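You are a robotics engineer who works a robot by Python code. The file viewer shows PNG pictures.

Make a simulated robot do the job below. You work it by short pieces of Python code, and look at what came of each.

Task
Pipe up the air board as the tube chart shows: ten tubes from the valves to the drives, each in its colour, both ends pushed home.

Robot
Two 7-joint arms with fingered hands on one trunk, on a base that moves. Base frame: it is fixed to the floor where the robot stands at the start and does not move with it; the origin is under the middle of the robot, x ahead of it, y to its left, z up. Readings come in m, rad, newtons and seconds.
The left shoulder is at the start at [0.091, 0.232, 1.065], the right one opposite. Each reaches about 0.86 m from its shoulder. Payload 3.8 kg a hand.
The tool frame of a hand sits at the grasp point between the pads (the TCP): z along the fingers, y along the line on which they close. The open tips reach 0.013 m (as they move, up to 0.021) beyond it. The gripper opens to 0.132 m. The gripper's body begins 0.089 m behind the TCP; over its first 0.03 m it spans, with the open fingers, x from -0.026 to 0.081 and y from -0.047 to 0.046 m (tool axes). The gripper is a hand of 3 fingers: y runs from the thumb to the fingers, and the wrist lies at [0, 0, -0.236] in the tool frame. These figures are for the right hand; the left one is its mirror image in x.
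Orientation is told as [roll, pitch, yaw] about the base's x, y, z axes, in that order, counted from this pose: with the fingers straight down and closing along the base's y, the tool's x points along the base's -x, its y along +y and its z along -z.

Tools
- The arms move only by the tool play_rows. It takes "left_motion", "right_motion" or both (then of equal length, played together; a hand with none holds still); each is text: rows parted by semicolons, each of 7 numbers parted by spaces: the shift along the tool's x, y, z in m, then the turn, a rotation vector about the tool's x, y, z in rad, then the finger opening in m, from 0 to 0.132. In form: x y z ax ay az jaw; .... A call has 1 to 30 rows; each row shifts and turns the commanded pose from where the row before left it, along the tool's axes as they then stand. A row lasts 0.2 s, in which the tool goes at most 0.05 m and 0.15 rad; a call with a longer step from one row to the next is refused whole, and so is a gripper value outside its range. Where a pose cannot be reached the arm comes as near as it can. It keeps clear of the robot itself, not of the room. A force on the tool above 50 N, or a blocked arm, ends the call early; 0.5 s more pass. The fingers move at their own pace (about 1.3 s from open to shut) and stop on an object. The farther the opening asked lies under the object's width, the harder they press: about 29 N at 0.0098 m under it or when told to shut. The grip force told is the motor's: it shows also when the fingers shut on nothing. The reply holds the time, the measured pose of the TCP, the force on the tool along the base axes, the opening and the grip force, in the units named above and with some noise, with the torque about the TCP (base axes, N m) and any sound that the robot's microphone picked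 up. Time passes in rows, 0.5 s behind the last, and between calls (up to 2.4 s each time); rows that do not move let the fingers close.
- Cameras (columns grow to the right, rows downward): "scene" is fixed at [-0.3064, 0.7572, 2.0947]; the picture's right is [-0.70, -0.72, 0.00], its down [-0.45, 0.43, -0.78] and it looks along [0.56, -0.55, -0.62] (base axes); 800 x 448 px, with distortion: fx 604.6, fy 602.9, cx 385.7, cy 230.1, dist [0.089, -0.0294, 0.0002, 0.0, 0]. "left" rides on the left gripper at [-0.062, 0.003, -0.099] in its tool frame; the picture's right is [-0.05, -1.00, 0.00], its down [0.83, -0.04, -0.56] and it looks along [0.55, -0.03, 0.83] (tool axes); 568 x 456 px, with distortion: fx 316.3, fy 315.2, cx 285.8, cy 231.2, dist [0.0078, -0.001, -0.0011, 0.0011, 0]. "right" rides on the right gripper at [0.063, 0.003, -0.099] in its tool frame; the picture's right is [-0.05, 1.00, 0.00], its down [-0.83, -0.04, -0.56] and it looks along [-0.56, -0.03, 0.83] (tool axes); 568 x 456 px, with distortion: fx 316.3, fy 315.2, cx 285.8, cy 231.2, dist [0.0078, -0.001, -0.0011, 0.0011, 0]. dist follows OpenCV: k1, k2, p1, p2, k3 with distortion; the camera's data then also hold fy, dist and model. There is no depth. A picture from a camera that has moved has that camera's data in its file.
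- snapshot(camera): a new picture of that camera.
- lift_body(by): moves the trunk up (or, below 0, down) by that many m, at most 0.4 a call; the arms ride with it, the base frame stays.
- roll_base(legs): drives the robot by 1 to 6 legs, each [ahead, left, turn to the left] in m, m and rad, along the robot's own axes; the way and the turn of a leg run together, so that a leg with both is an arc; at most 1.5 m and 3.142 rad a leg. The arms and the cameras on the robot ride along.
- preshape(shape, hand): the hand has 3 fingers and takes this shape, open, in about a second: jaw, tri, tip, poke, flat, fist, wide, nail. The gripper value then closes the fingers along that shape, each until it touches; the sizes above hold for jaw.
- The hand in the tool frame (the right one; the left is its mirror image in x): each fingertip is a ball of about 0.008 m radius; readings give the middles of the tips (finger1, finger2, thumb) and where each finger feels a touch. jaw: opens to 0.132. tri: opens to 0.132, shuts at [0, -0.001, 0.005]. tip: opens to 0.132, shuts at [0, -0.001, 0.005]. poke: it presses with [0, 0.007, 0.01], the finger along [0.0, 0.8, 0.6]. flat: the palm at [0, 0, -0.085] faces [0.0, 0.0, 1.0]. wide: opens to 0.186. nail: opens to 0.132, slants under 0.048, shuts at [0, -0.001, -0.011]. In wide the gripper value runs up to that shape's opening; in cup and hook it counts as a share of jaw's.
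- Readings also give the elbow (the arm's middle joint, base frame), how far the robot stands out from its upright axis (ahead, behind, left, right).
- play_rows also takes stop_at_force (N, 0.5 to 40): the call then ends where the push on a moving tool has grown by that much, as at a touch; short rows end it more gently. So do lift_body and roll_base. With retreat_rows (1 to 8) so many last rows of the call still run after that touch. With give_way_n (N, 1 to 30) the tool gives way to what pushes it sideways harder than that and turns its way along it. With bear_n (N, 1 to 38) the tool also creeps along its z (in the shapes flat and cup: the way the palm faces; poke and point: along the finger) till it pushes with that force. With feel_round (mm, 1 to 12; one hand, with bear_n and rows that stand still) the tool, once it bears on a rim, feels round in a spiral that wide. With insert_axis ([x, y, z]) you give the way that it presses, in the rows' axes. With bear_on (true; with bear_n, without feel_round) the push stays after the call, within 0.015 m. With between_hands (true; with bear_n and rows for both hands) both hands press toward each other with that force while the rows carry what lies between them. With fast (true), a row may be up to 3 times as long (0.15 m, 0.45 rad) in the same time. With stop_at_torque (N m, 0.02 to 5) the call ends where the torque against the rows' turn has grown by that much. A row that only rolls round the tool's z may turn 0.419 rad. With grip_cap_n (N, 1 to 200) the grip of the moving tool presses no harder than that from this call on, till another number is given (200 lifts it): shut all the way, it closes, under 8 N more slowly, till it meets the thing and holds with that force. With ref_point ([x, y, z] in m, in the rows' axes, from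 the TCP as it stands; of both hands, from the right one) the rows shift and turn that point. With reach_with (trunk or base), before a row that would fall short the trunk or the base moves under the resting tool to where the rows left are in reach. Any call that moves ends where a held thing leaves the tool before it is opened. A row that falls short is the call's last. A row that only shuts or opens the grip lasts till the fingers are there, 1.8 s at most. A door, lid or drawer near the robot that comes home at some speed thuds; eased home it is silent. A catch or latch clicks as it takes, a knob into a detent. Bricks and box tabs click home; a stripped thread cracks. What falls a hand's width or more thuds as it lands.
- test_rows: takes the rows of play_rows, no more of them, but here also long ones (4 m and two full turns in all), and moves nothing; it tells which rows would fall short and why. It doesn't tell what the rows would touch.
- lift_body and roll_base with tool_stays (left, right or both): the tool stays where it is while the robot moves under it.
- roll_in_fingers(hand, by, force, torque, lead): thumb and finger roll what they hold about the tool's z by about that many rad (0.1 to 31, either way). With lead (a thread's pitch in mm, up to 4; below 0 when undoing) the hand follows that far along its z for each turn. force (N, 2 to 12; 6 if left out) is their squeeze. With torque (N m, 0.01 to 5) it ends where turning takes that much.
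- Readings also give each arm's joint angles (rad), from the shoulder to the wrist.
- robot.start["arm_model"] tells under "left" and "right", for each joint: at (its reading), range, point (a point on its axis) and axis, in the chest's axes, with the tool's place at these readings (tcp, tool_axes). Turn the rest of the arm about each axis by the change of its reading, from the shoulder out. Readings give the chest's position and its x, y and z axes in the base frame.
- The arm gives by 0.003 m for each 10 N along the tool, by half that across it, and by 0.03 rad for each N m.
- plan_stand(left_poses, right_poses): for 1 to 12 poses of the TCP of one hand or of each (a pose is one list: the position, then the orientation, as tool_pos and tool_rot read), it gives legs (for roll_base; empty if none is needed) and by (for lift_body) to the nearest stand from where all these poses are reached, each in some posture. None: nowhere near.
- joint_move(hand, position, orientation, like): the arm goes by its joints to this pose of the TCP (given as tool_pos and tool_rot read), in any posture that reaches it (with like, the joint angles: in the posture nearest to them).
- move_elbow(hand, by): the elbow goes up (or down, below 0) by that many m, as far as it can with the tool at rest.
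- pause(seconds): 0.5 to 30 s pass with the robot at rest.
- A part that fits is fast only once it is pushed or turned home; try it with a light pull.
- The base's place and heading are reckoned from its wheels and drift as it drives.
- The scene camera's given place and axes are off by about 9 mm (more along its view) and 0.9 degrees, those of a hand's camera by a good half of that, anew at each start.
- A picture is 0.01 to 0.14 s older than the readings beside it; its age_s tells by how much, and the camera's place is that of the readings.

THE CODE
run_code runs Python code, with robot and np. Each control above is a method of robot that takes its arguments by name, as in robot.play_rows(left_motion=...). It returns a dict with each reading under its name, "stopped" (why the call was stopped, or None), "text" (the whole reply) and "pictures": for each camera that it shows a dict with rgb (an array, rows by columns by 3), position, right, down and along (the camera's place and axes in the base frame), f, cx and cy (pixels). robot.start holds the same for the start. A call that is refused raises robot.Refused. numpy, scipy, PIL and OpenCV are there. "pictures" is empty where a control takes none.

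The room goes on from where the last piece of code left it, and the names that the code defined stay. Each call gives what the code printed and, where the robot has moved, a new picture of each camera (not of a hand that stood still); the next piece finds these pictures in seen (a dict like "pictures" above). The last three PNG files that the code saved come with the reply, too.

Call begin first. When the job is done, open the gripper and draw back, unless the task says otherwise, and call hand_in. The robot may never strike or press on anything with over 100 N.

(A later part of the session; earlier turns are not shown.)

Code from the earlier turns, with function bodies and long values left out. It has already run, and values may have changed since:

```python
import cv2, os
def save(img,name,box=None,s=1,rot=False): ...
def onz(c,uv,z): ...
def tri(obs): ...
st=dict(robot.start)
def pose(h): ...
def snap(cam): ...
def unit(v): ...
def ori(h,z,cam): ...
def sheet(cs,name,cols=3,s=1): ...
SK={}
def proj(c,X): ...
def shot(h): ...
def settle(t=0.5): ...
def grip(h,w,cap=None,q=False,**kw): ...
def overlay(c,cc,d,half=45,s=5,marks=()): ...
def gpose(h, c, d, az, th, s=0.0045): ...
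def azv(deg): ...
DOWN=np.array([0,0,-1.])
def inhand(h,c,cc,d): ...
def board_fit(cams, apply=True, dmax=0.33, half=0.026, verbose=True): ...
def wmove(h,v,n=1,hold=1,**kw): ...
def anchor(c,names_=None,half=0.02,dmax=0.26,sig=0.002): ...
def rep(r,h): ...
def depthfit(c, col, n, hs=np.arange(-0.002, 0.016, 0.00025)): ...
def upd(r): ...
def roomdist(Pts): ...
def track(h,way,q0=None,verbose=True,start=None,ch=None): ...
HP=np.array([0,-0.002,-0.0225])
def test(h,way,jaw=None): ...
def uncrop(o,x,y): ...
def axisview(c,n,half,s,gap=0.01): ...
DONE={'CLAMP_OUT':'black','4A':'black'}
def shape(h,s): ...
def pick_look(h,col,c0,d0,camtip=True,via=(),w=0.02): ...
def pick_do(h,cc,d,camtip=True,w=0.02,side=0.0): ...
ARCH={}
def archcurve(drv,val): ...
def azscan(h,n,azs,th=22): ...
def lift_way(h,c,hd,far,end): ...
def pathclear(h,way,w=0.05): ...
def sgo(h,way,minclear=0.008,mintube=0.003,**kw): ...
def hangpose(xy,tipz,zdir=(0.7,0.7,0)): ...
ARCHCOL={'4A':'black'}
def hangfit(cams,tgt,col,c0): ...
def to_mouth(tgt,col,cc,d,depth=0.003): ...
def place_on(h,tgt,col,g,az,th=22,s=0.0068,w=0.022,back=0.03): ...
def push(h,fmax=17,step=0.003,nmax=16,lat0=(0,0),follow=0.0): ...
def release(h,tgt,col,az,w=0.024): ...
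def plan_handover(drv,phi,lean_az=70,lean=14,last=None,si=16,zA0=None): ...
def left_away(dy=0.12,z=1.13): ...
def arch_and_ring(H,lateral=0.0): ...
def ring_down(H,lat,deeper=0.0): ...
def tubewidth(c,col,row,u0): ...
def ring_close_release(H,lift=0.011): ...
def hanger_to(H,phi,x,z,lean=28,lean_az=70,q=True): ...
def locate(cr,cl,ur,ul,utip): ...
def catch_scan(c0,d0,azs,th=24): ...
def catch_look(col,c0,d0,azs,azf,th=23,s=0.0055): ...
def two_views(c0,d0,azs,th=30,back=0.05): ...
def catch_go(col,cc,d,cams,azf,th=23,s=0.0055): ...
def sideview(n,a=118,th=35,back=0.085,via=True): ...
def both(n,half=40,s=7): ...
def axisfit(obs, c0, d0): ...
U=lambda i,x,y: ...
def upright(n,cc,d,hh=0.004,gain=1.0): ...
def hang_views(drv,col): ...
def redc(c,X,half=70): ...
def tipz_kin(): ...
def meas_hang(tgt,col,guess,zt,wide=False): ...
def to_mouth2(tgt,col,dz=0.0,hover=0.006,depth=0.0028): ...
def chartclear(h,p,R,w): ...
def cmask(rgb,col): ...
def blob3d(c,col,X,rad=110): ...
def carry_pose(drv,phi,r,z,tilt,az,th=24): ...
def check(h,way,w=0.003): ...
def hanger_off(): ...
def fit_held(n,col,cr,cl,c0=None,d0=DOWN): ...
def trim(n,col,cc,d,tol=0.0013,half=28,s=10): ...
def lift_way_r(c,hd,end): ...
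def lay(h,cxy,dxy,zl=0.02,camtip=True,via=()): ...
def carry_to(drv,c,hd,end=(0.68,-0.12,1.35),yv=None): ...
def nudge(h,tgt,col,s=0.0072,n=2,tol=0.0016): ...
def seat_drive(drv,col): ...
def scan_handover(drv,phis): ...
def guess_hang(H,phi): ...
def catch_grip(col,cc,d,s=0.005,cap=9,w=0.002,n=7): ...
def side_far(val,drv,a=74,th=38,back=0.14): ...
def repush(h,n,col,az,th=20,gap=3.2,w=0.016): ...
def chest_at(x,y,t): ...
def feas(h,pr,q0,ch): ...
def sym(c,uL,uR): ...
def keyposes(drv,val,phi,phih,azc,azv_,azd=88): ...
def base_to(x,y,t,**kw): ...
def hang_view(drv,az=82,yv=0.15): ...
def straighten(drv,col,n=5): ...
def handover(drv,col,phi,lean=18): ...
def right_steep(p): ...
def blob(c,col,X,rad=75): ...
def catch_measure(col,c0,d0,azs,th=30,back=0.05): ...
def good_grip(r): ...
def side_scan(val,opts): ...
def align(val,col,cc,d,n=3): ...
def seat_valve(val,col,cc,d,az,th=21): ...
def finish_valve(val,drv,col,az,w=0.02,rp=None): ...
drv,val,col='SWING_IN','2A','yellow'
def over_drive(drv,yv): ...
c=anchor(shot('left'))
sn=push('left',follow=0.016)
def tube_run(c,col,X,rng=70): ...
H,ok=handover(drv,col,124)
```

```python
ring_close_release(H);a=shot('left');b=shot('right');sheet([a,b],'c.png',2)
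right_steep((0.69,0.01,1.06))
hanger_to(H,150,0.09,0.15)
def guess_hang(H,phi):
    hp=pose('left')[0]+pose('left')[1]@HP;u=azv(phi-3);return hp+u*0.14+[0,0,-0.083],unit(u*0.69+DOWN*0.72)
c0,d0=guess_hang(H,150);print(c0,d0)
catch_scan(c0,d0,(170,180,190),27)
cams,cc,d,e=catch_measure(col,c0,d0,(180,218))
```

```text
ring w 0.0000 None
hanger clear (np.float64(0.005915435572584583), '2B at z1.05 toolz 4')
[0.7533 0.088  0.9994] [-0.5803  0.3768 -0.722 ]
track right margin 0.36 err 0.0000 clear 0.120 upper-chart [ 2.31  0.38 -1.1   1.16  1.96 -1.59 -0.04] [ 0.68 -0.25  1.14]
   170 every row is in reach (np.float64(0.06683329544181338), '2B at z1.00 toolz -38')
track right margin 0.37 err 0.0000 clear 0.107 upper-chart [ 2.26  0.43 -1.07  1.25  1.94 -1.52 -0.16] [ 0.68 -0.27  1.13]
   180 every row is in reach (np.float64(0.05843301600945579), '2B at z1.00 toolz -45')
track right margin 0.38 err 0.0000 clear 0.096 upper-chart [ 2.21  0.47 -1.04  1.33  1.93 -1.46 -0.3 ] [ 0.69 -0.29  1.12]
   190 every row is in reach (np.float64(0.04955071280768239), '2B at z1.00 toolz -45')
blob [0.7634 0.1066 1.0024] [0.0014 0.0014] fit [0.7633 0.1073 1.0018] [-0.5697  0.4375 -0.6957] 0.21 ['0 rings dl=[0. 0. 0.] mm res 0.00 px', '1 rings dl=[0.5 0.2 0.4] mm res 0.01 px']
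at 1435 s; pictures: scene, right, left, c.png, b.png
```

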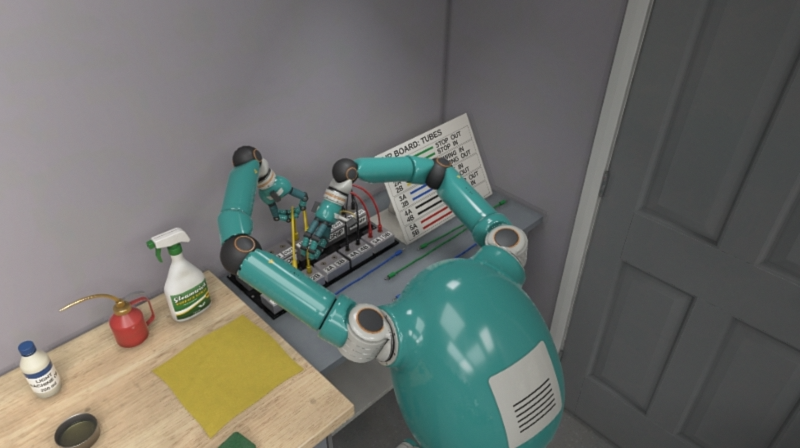

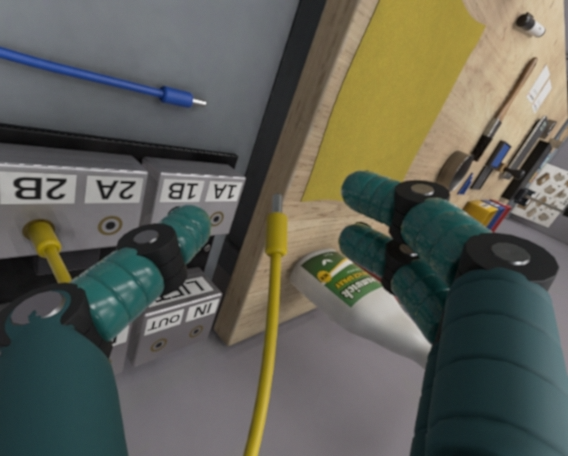

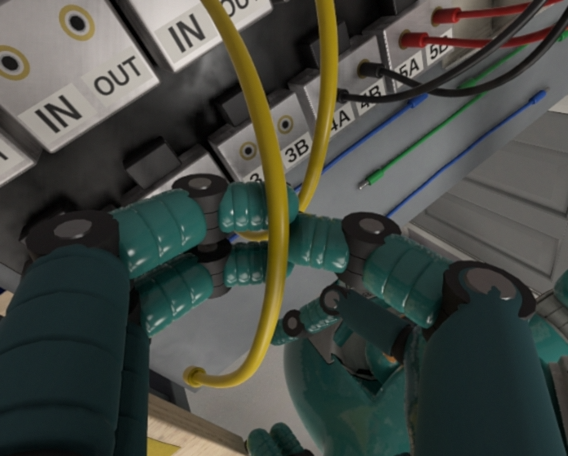

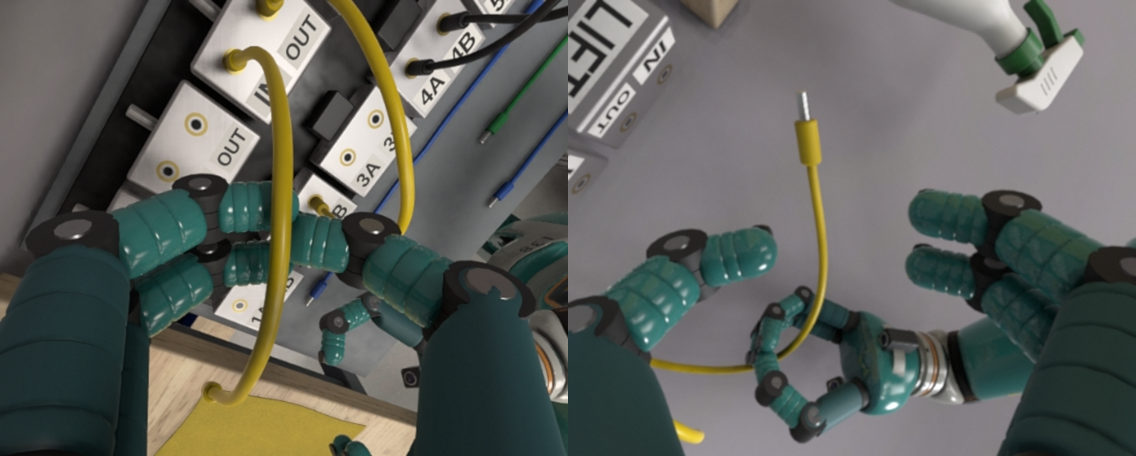

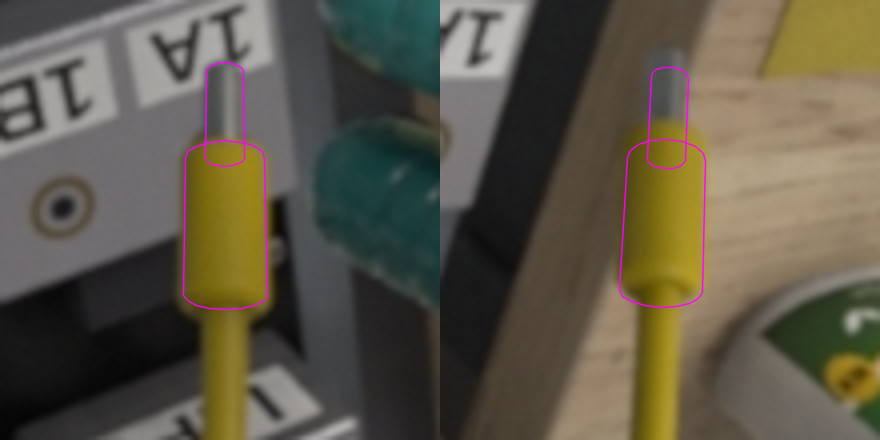

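```python
q=catch_go(col,cc,d,cams,182,27,0.005)
r=catch_grip(col,cc,d);print(good_grip(r))
```

```text
in hand [ 6.6 -4.  -1.6] [ 0.4556 -0.0353  0.8895] fit shift [-7.1 -8.6  3. ] 0.30 GP [0.     0.0027 0.0046]
 off [ 7.2 -6.6 -7.1] 0.10
 off [-0.2 -0.6  0. ] 0.10
  p [0.7604 0.0924 1.0115] F [0.31, -0.1, 0.21] w 0.0024 g 8.7   [[0.0069, 0.0064, 0.0075], [-0.0049, 0.0058, 0.0032], [0.0011, -0.0026, 0.0039]]
[[0.0119, 0.0106, 0.0045], [-0.012, 0.0083, 0.0052], [-0.0003, -0.0077, 0.0043]]
True
at 1444 s; pictures: scene, right, a.png
```

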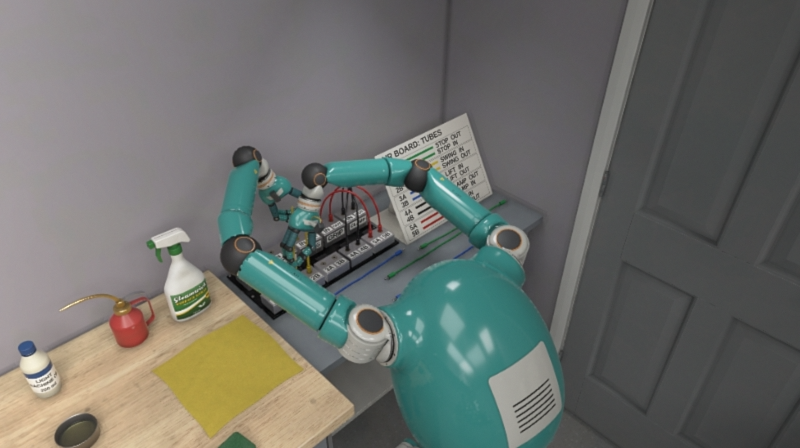

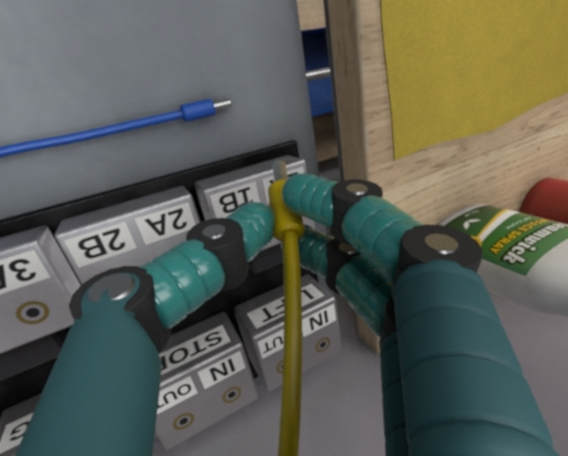

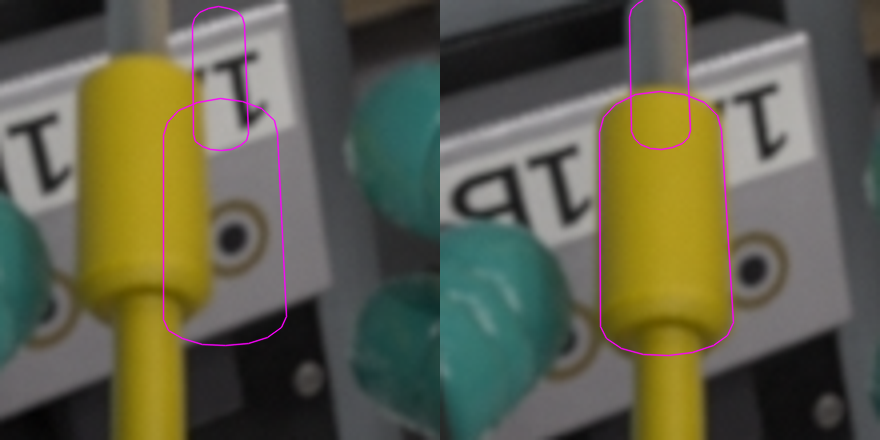

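```python
hanger_off();rep(st,'right')
pg,Rg=gpose('right',SK[val]+[0,0,0.038],DOWN,azv(163),np.radians(20),0.005)
way=[carry_pose(drv,143,0.2,0.965,20,170,24),(pg+[-0.008,0.006,0.008],Rg),(pg,Rg)];check('right',way)
r=sgo('right',way,dp=0.01,da=0.05);settle();rep(st,'right')
side_scan(val,[(110,26,0.085),(100,20,0.085),(92,16,0.085),(85,14,0.08)])
```

```text
p [0.7603 0.0924 1.0115] F [-0.2, 0.27, -0.21] w 0.0023 g 8.8   [[0.0068, 0.0066, 0.0072], [-0.0057, 0.0056, 0.0034], [0.0012, -0.0021, 0.0037]]
track right margin 0.43 err 0.0000 clear 0.113 cam-valves [ 2.43  0.27 -1.45  1.25  1.58 -1.57  0.15] [ 0.66 -0.21  1.17]
 chart (np.float64(0.2912),) tubes (np.float64(0.012457117013282858), '2B at z0.96 toolz -24') every row is in reach
  p [0.8145 0.0584 0.9383] F [0.11, 0.15, -0.24] w 0.0019 g 9.4   [[0.0074, 0.007, 0.0071], [-0.0061, 0.0065, 0.0033], [0.0018, -0.0021, 0.0036]]
110 26 0.085 m 0.17 e 0.000 clear 0.017 cam-bottle every row is in reach tubes 0.094
100 20 0.085 m 0.17 e 0.000 clear 0.014 cam-bottle every row is in reach tubes 0.094
92 16 0.085 m 0.17 e 0.000 clear 0.012 cam-bottle every row is in reach tubes 0.094
85 14 0.08 m 0.17 e 0.000 clear 0.018 cam-bottle every row is in reach tubes 0.092
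at 1455 s; pictures: scene, right, left
```

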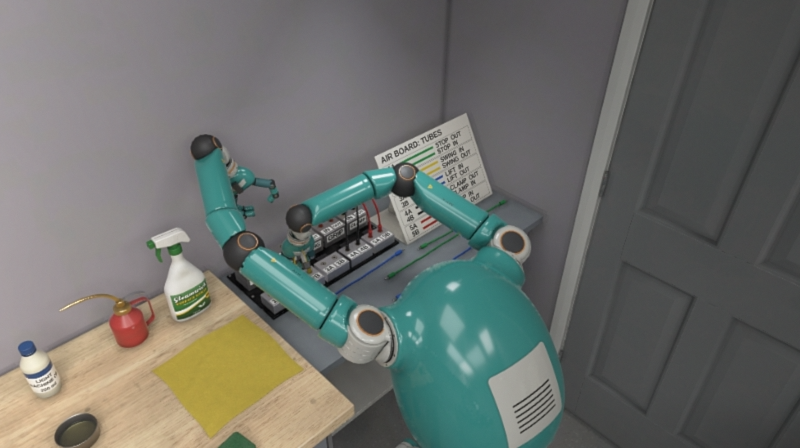

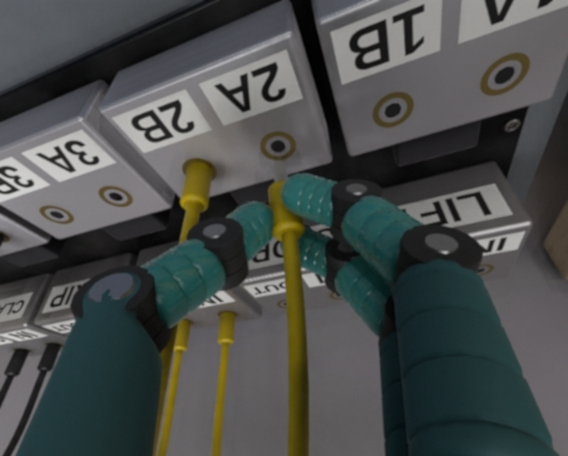

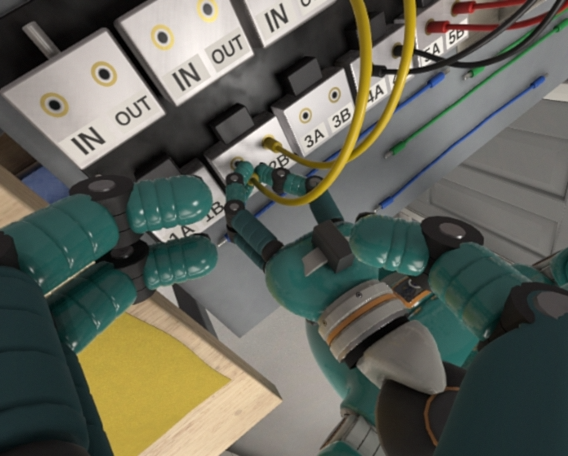

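```python
cs_=snap('scene');save(cs_['rgb'],'a.png',(110,210,270,340),6)
for n_,u in (('base front',(188,321)),('left',(168,311)),('right',(211,306))): print(n_,onz(cs_,u,0.895))
print(proj(cs_,np.array([SK['1A'],SK['LIFT_IN'],[0.385,0.222,0.895]])))
```

```text
base front [0.865  0.3507 0.895 ]
left [0.9354 0.3697 0.895 ]
right [0.8711 0.2782 0.895 ]
[[260.8814 294.3729]
 [233.9129 266.8733]
 [343.549  400.5792]]
at 1455 s; pictures: a.png
```

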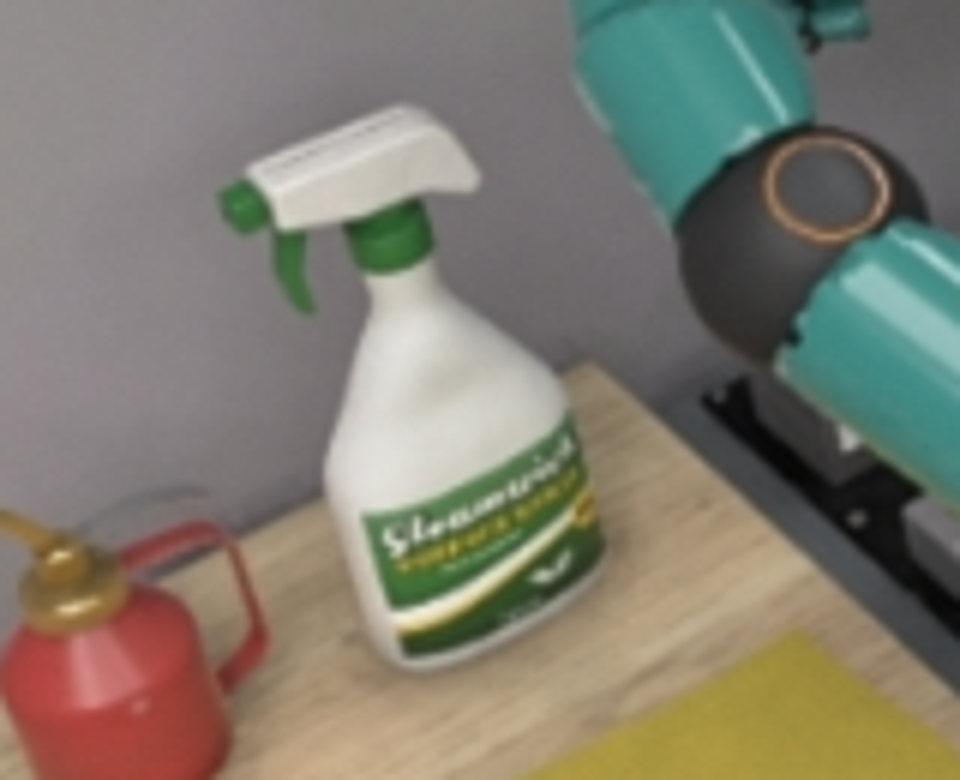

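```python
def sideview2(n,a,th,back=0.085,mid=None,go_=True):
    X=SK[n]+[0,0,0.03];pg_,Rg_=gpose('left',X,DOWN,azv(a),np.radians(th));p,R=pose('left')
    m=p+[-0.01,0.0,-0.01] if mid is None else np.array(mid);m[1]=min(m[1],0.15)
    w=[(m,ori('left',[0.1,-0.2,-1],azv(min(a,100)))),(pg_+azv(a)*back+[0,0,0.09],Rg_),(pg_+azv(a)*back+[0,0,0.008],Rg_)]
    m_,e,q,cl_=track('left',w,verbose=False);print(a,th,'m %.2f e %.3f clear %.3f %s'%(m_,e,*cl_),test('left',w,0.06)[:120],'tubes %.3f'%pathclear('left',w,0.06)[0])
    if go_: sgo('left',w,jaw=0.06,minclear=0.025);settle()
print(pose('left')[0]);ARCH[val]=archcurve(drv,val)
for a,th in((110,26),(100,20),(92,16)): sideview2(val,a,th,go_=False)
shape('left','jaw');grip('left',0.06,q=True);sideview2(val,102,22);del ARCH[val]
cr,cl,k=both(val);cc,d=fit_held(val,col,cr,cl)
```

```text
[0.8965 0.0896 1.1156]
110 26 m 0.16 e 0.000 clear 0.043 fore-bottle left hand would fall short: row 3, 4 (row 3: the arm would meet the other arm; short by 0.097 m and 0.227 rad; another p tubes 0.053
100 20 m 0.16 e 0.000 clear 0.028 fore-bottle every row is in reach tubes 0.054
92 16 m 0.16 e 0.000 clear 0.023 fore-bottle every row is in reach tubes 0.057
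102 22 m 0.16 e 0.000 clear 0.027 fore-bottle every row is in reach tubes 0.054
4 rings dl=[ 0.6 -1.4 -1.2] mm res 0.16 px | 5 rings dl=[ 0.7 -0.7 -0.3] mm res 0.28 px
tip [ 3.5 -1.5 14. ] [ 0.0776 -0.1353 -0.9878] 0.25 (array([0.001 , 0.0045, 0.0076]), array([ 0.2379, -0.107 ,  0.9654]))
at 1465 s; pictures: scene, left, a.png, b.png
```

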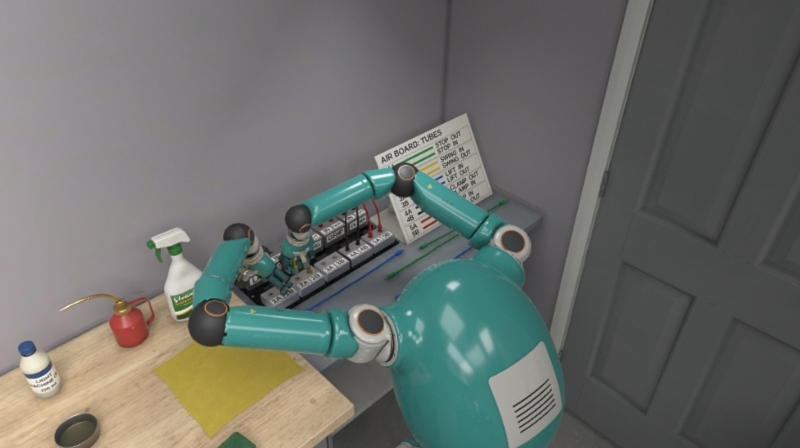

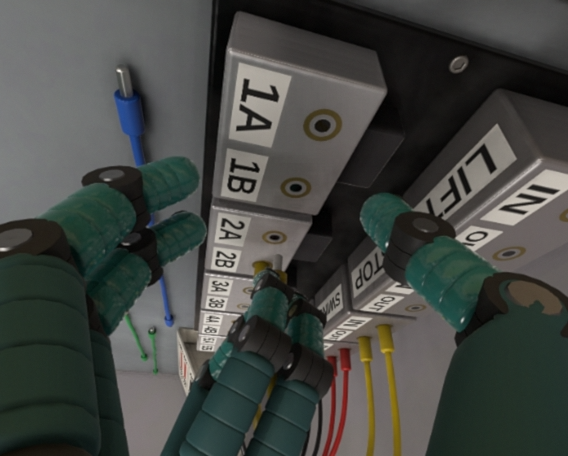

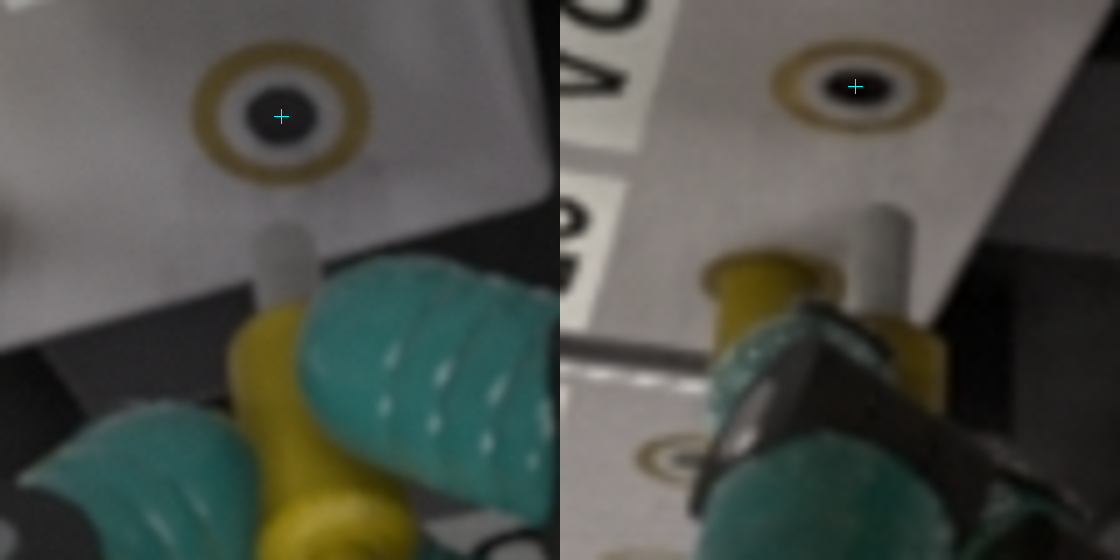

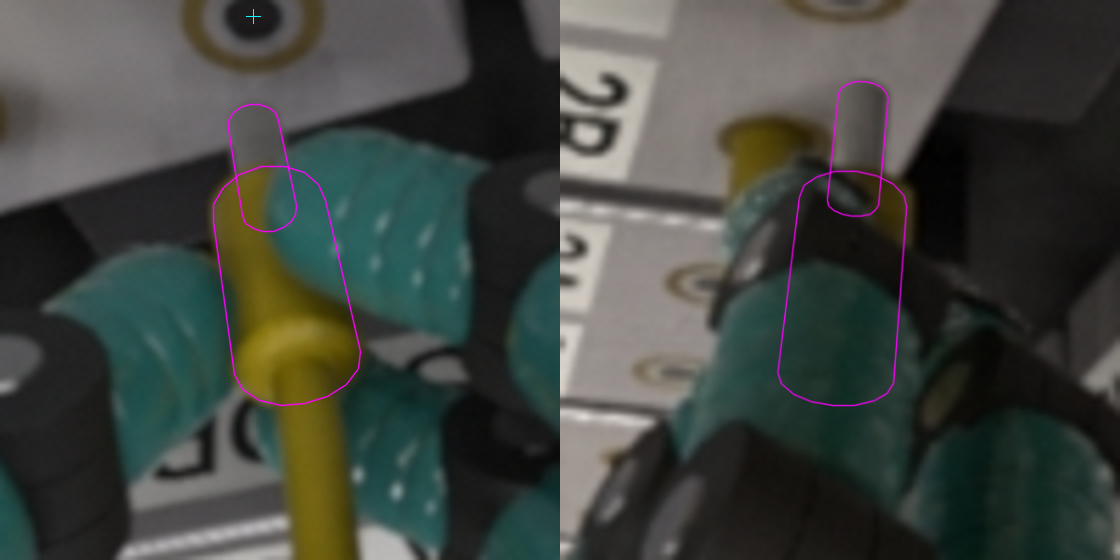

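```python
U=lambda i,x,y:uncrop(k[i][1],x,y)
c_h,d_h=axisfit([(cr,U(0,284,238),0.026),(cr,U(0,338,540),-0.011),(cl,U(1,325,218),0.026),(cl,U(1,321,310),None),(cl,U(1,322,385),None)],cc,d)
print((c_h+d_h*0.026-SK[val])*1000,d_h,inhand('right',cr,c_h,d_h))
save(np.hstack([overlay(cr,c_h,d_h,70,4,[SK[val]]),overlay(cl,c_h,d_h,56,5,[SK[val]])]),'a.png')
```

```text
res [ 0.1 -0.  -0.   0.4 -0.2 -0.6 -0.2  0.4]
[ 3.7981 -1.3933 12.0705] [ 0.0323 -0.1221 -0.992 ] (array([0.0002, 0.0047, 0.0099]), array([ 0.2835, -0.1075,  0.9529]))
at 1465 s; pictures: a.png
```

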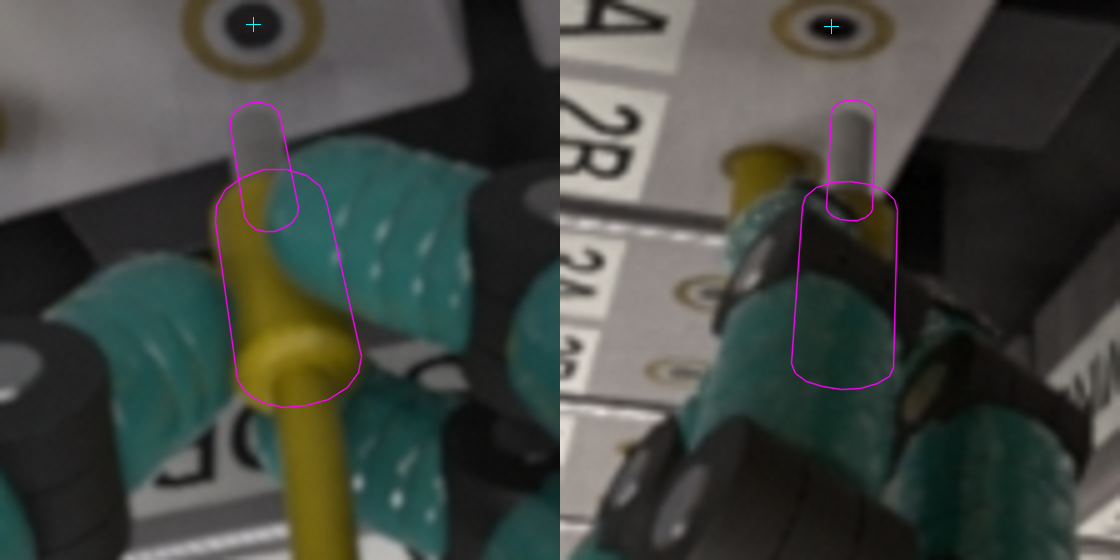

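```python
cc=(cc+c_h)/2;d=unit(d+d_h)
cc1,d1=upright(val,cc,d,0.0035,0.9)
cr,cl,k=both(val);cc,d=fit_held(val,col,cr,cl,cc1,d1);print((cc1+d1*0.026-SK[val])*1000,d1)
```

```text
turn 7.2 deg, clear (np.float64(0.009795388335308904), '2B at z0.95 toolz -24')
4 rings dl=[ 0.6 -1.3 -1.2] mm res 0.11 px | 5 rings dl=[ 1.  -1.9 -0.4] mm res 0.32 px
tip [-1.3  1.4  5.3] [ 0.0451  0.0166 -0.9988] 0.18 (array([0.0026, 0.006 , 0.0059]), array([ 0.2277, -0.0658,  0.9715]))
[-0.6531 -0.1487  2.9619] [-0.001  -0.0123 -0.9999]
at 1468 s; pictures: scene, right, a.png, b.png
```

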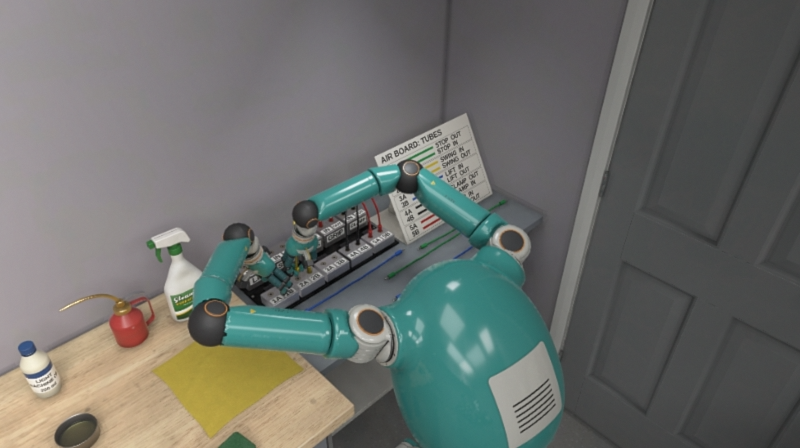

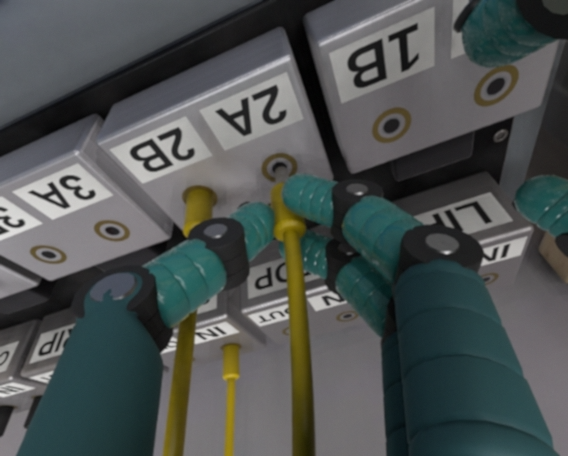

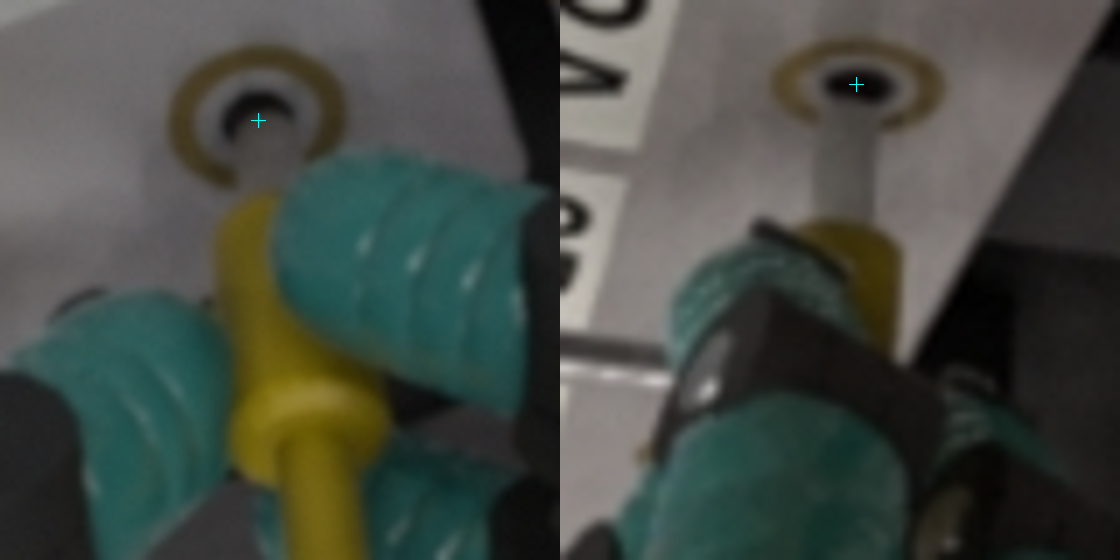

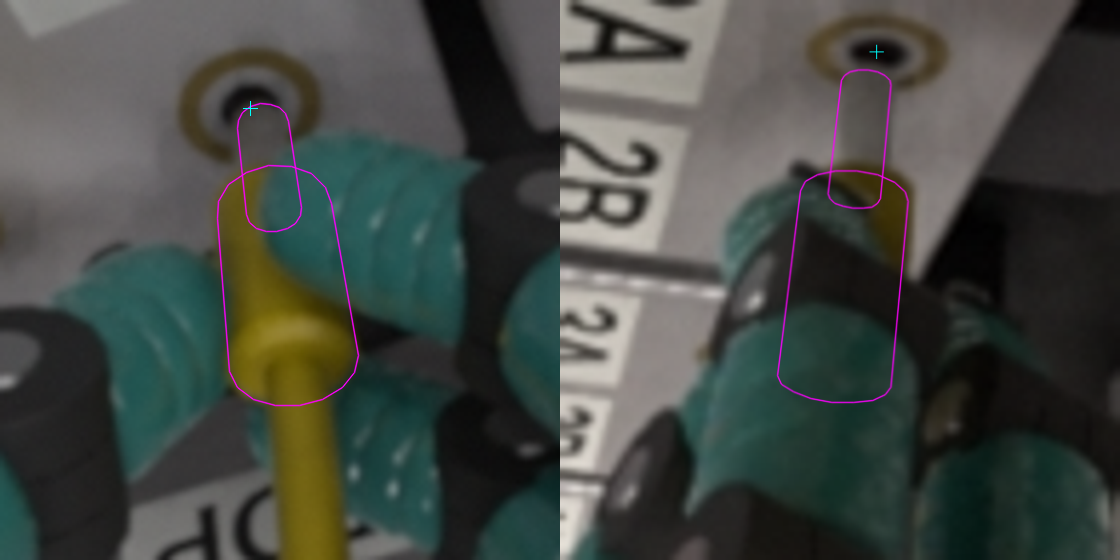

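```python
def seat_valve(val,col,cc,d,az,th=21):
    e=cc+d*0.026-SK[val];wmove('right',[-e[0]*0.8,-e[1]*0.8,min(0,0.001-e[2])],1,2)
    sn=push('right',fmax=17,nmax=10)
    if not sn:
        cl=anchor(shot('left'));g=depthfit(cl,col,val)[0];print(' no snap yet, gap %.1f'%g)
    both(val);return sn
sn=seat_valve(val,col,(cc+cc1)/2,unit(d+d1),163)
```

```text
push -2:0N, -5:3N, -8:3N, -10:6N, -11:9N, -12:11N, -14:14N, -17:11N snap, -20:15N, -20:20N | side [-1.8 -0.8] w 4.7
3 rings dl=[ 0.7 -1.5 -1.3] mm res 0.13 px | 4 rings dl=[ 1.2 -0.9 -0.7] mm res 0.22 px
at 1477 s; pictures: scene, right, a.png
```

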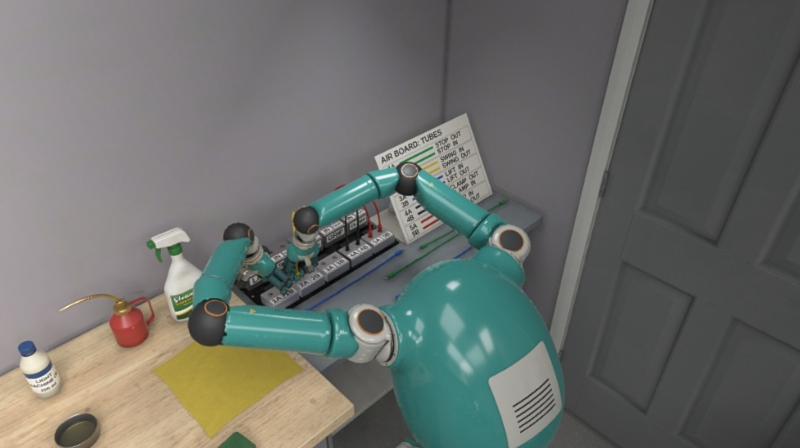

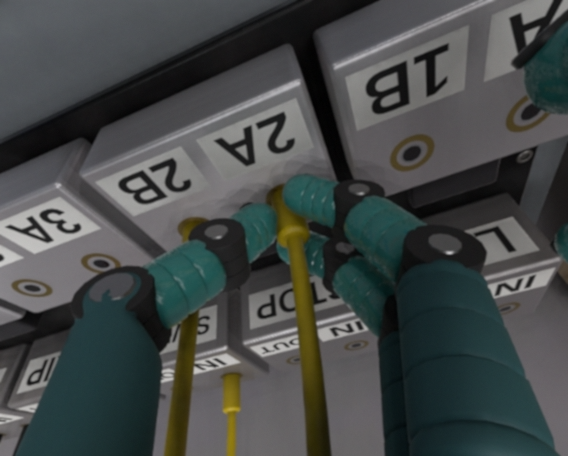

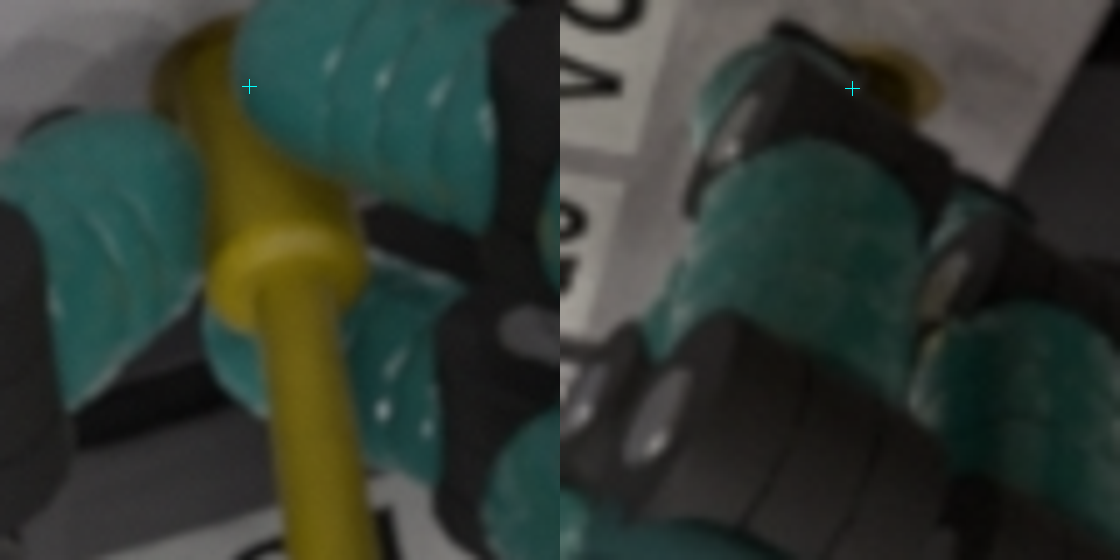

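```python
def finish_valve(val,drv,col,az,w=0.02,rp=None,lp=(0.66,0.27,1.10)):
    p,R=pose('left');sgo('left',[(p+[-0.025,0.025,0.06],R),(np.array(lp),ori('left',[0.2,-0.25,-1],azv(105)))],jaw=0.06,minclear=0.02)
    im,g=release('right',val,col,az,w=w);save(im,'b.png')
    DONE[val]=col;ARCH[val]=archcurve(drv,val);ARCHCOL[val]=col
    p,R=pose('right');sgo('right',[(p+azv(az)*0.04+[0,0,0.015],R),(np.array([0.68,p[1]-0.06,1.02]) if rp is None else np.array(rp),ori('right',[0.1,0,-1],azv(175)))],jaw=w,mintube=-0.003)
finish_valve(val,drv,col,163)
BV=[]
for p_,z_,a_ in (([0.72,0.03,1.06],[0.25,0.45,-0.6],235),([0.74,0.12,1.02],[0.5,0.35,-0.7],225)):
    sgo('right',[(np.array(p_),ori('right',z_,azv(a_)))],jaw=0.13);settle();BV.append(shot('right'))
sheet(BV,'a.png',2)
```

```text
final gap -0.3 [-0.0071  0.0003 -1.    ] 1 rings dl=[ 0.6 -1.8 -0.2] mm res 0.01 px
at 1489 s; pictures: scene, right, left, b.png, a.png
```

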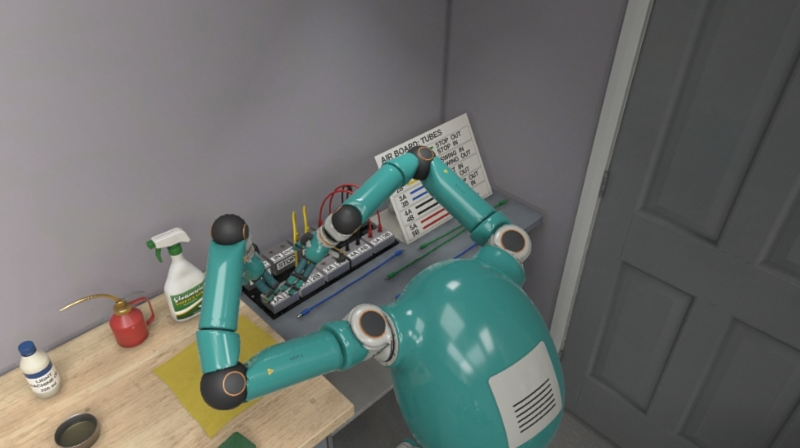

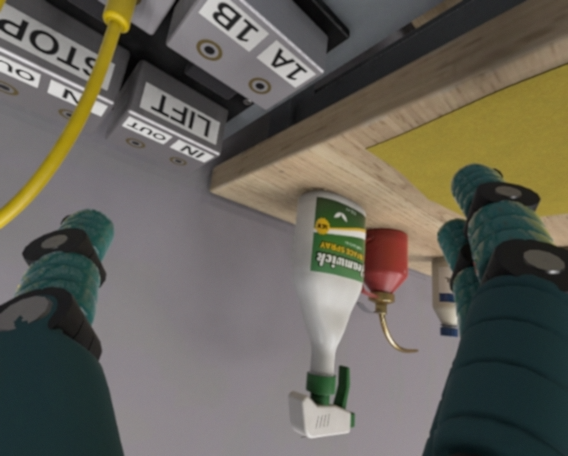

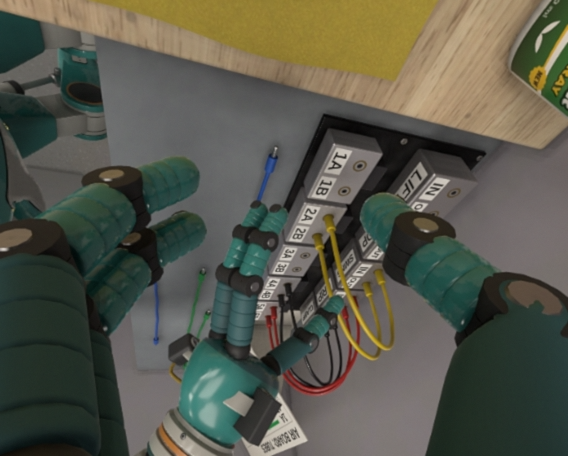

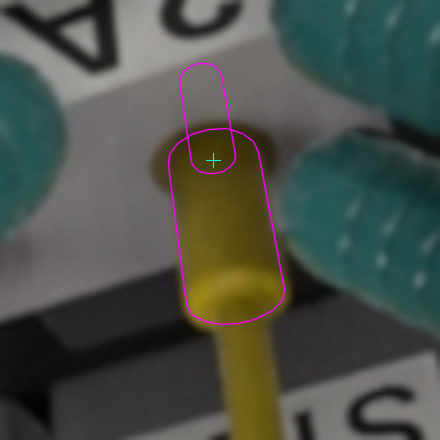

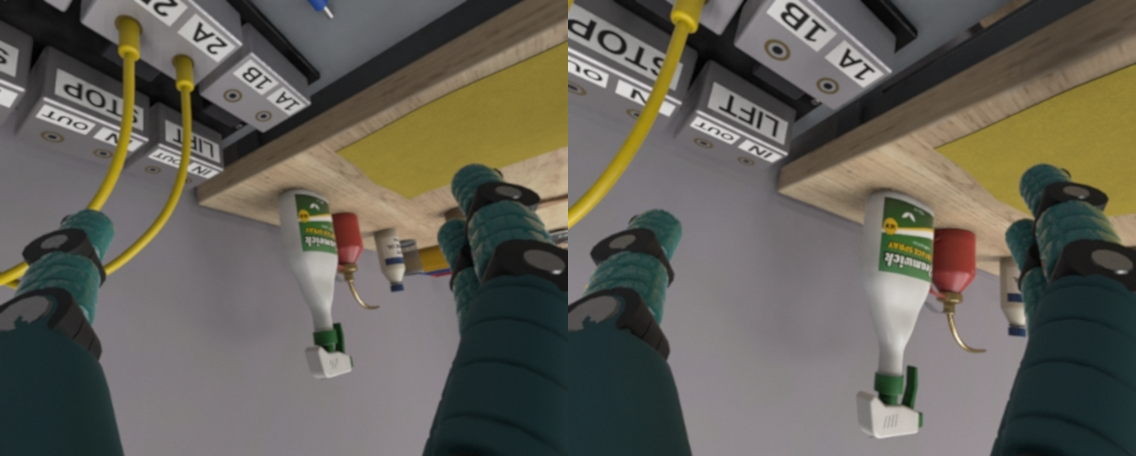

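```python
for n_,a,b in (('head rear low',(308,349),(292,394)),('head top rear',(318,377),(309,436)),('collar',(325,338),(321,384)),('base near',(293,189),(313,190)),('nozzle',(351,361),(353,419))): print(n_,tri([(BV[0],a),(BV[1],b)]))
```

```text
head rear low (array([0.9084, 0.3115, 1.1311]), [0.0011632361659684631, 0.001163236165968515])
head top rear (array([0.9261, 0.3592, 1.1784]), [0.0036150298811160665, 0.0036150298811159676])
collar (array([0.9033, 0.3514, 1.1218]), [0.0009454914561497817, 0.0009454914561497245])
base near (array([0.8725, 0.2772, 0.9166]), [0.0013070957268001117, 0.0013070957268003405])
nozzle (array([0.8992, 0.411 , 1.1629]), [0.0009739365698362406, 0.0009739365698364506])
at 1489 s; pictures: none, as the robot has not moved
```

```python
_rd=roomdist
def roomdist(Pts):
    Pts=np.atleast_2d(Pts);out=_rd(Pts)
    def box(lo,hi): return np.linalg.norm(np.maximum(np.maximum(np.array(lo)-Pts,Pts-np.array(hi)),0),axis=1)
    out['bottle']=np.minimum(box((0.865,0.288,0.8),(0.94,0.41,1.05)),box((0.882,0.305,0.8),(0.928,0.42,1.182)));return out
drv,val,col='STOP_OUT','1A','green'
sgo('right',[(np.array([0.69,0.02,1.01]),ori('right',[0.1,0.1,-1],azv(180)))],jaw=0.05)
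base_to(0.235,-0.057,-0.078)
cc,d=pick_look('right',col,[0.665,-0.176],[0,1],via=[(np.array([0.645,-0.1,0.98]),ori('right',DOWN,azv(125)))])
pick_do('right',cc,d,w=0.02,side=0)
```

```text
base [0.2356, -0.0528, -0.083] None  []
plug [ 0.6676 -0.1725  0.8563] [ 0.6677 -0.1723  0.8563] [ 0.0081  1.     -0.    ] 0.05 0.07
down [ 0.6687 -0.1719  0.8461] [0.0363 0.4125 1.2806] [0.0, -1.4, 5.9]
  p [ 0.667  -0.1712  0.8685] F [0.45, -0.13, -0.38] w 0.0088 g 9.2   [[0.0106, 0.0062, -0.0112], [-0.011, 0.0046, -0.0097], [0.0006, -0.0072, -0.0108]]
   tips [[0.0122, 0.0117, -0.0111], [-0.012, 0.0107, -0.0116], [0.0001, -0.0125, -0.0114]]
at 1510 s; pictures: scene, right, left, a.png, b.png
```

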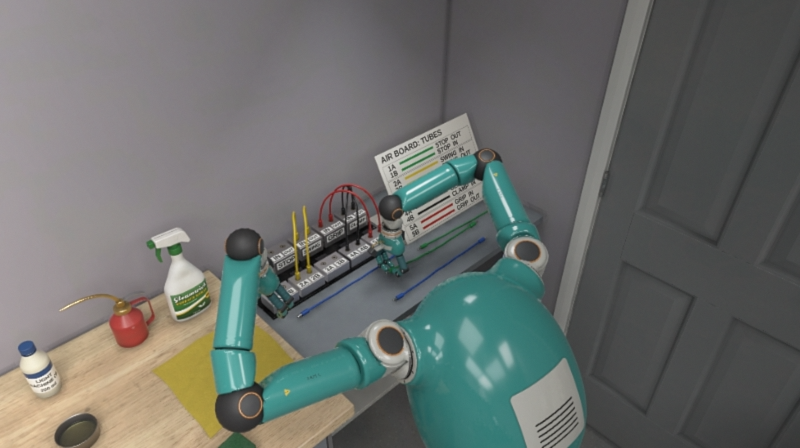

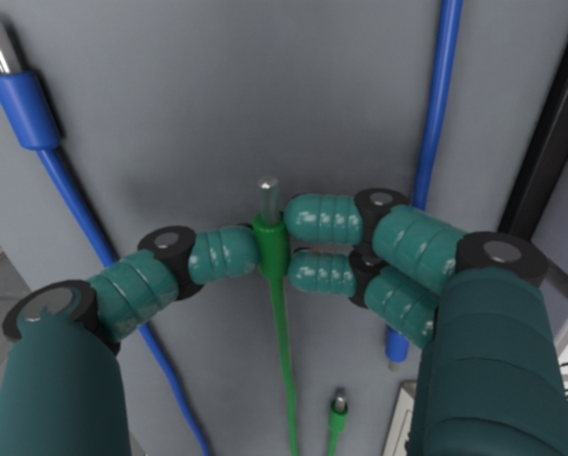

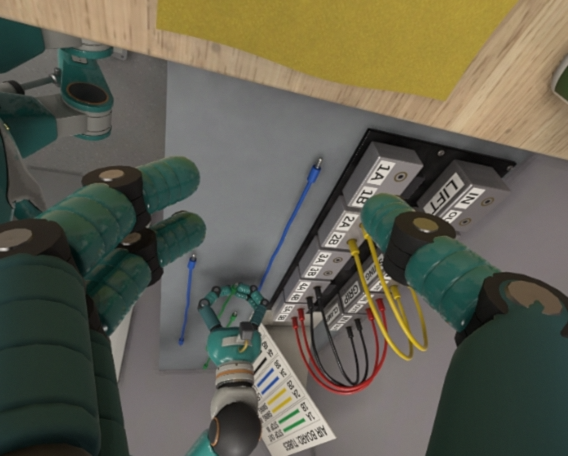

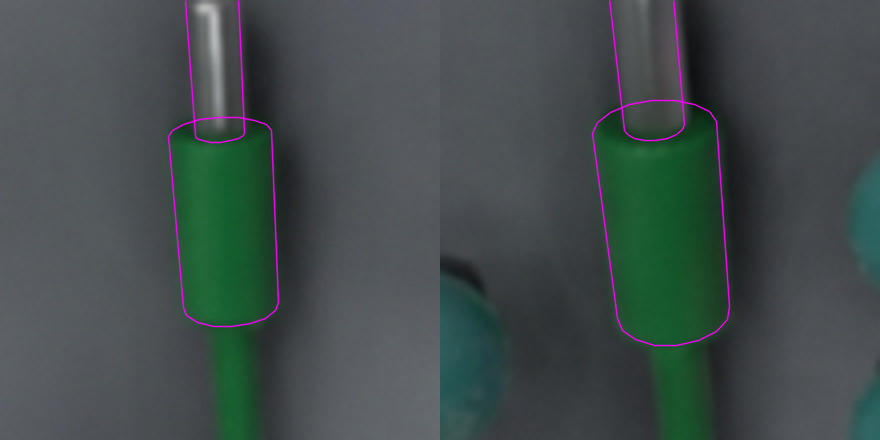

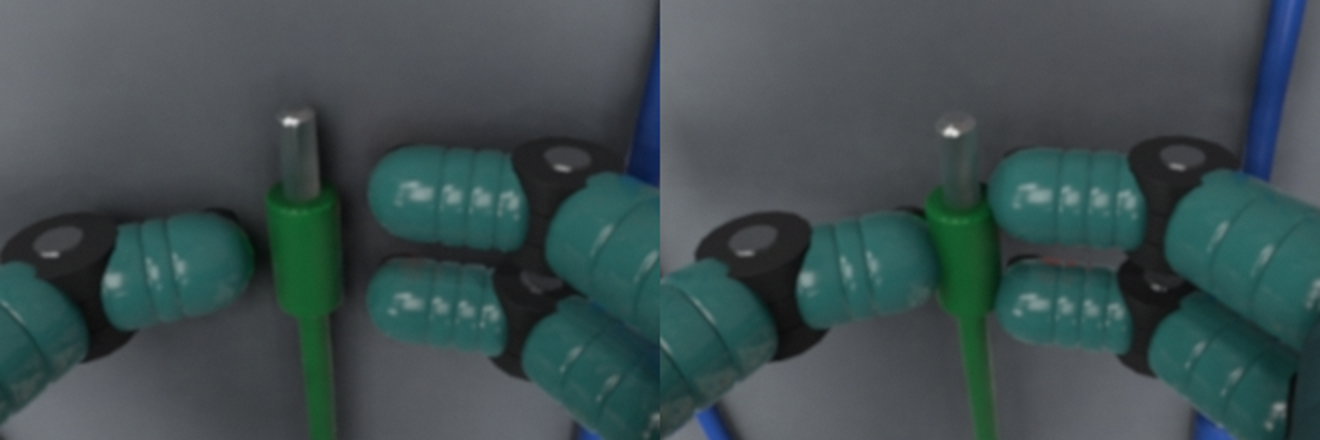

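```python
r=sgo('right',lift_way('right',cc,d,None,[0.65,-0.12,1.35]),dp=0.02,da=0.1);settle(0.5);rep(r,'right')
sgo('right',[hangpose([0.65,-0.02],0.958)],dp=0.02)
base_to(0.293,-0.06,-0.078);settle();board_fit([shot('left')],apply=False,dmax=0.45)
over_drive(drv,0.135);c=hang_view(drv,84,0.14)
g,t=to_mouth2(drv,col,depth=0.0015);print(tipz_kin()-SK[drv][2]);azscan('left',drv,(70,80,88,96))
```

```text
p [ 0.6595 -0.1086  1.3497] F [0.4, -0.2, -0.3] w 0.0079 g 8.6   [[0.0095, 0.0051, -0.0105], [-0.0111, 0.0044, -0.0097], [0.0001, -0.0075, -0.0111]]
base [0.2891, -0.063, -0.075] None  []
board: n 2 / 2 turn 0.0066 shift of 3A [-0.0007  0.001 ] rms 0.0000
  p [0.9577 0.0275 1.3196] F [-0.1, -0.1, 1.0] w 0.0079 g 9.1   [[0.0107, 0.0052, -0.011], [-0.011, 0.0051, -0.0078], [0.0008, -0.0079, -0.0105]]
2 rings dl=[ 1.7 -1.7  0.7] mm res 0.17 px
 hover tip [10.5 11.8 16.1] 0.13
 hover tip [0.7 1.6 3.7] 0.09
 hover tip [-1.2 -0.3  7. ] 0.12
 down: tip if on top [3.1 4.5 0.5] gap if in mouth 9.8 [-0.3303 -0.0027 -0.9439]
-0.0020468636444249677
   STOP_OUT 70 34 mm 2A at z0.93 toolz 5 | 39 mm 2A at z0.94 toolz 4
   STOP_OUT 80 32 mm 2A at z0.93 toolz 5 | 37 mm 2A at z0.95 toolz 5
   STOP_OUT 88 31 mm 2A at z0.93 toolz 5 | 34 mm 2A at z0.95 toolz 5
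   STOP_OUT 96 30 mm 2A at z0.93 toolz 5 | 31 mm 2A at z1.05 toolz -79
at 1540 s; pictures: scene, right, left, a.png
```

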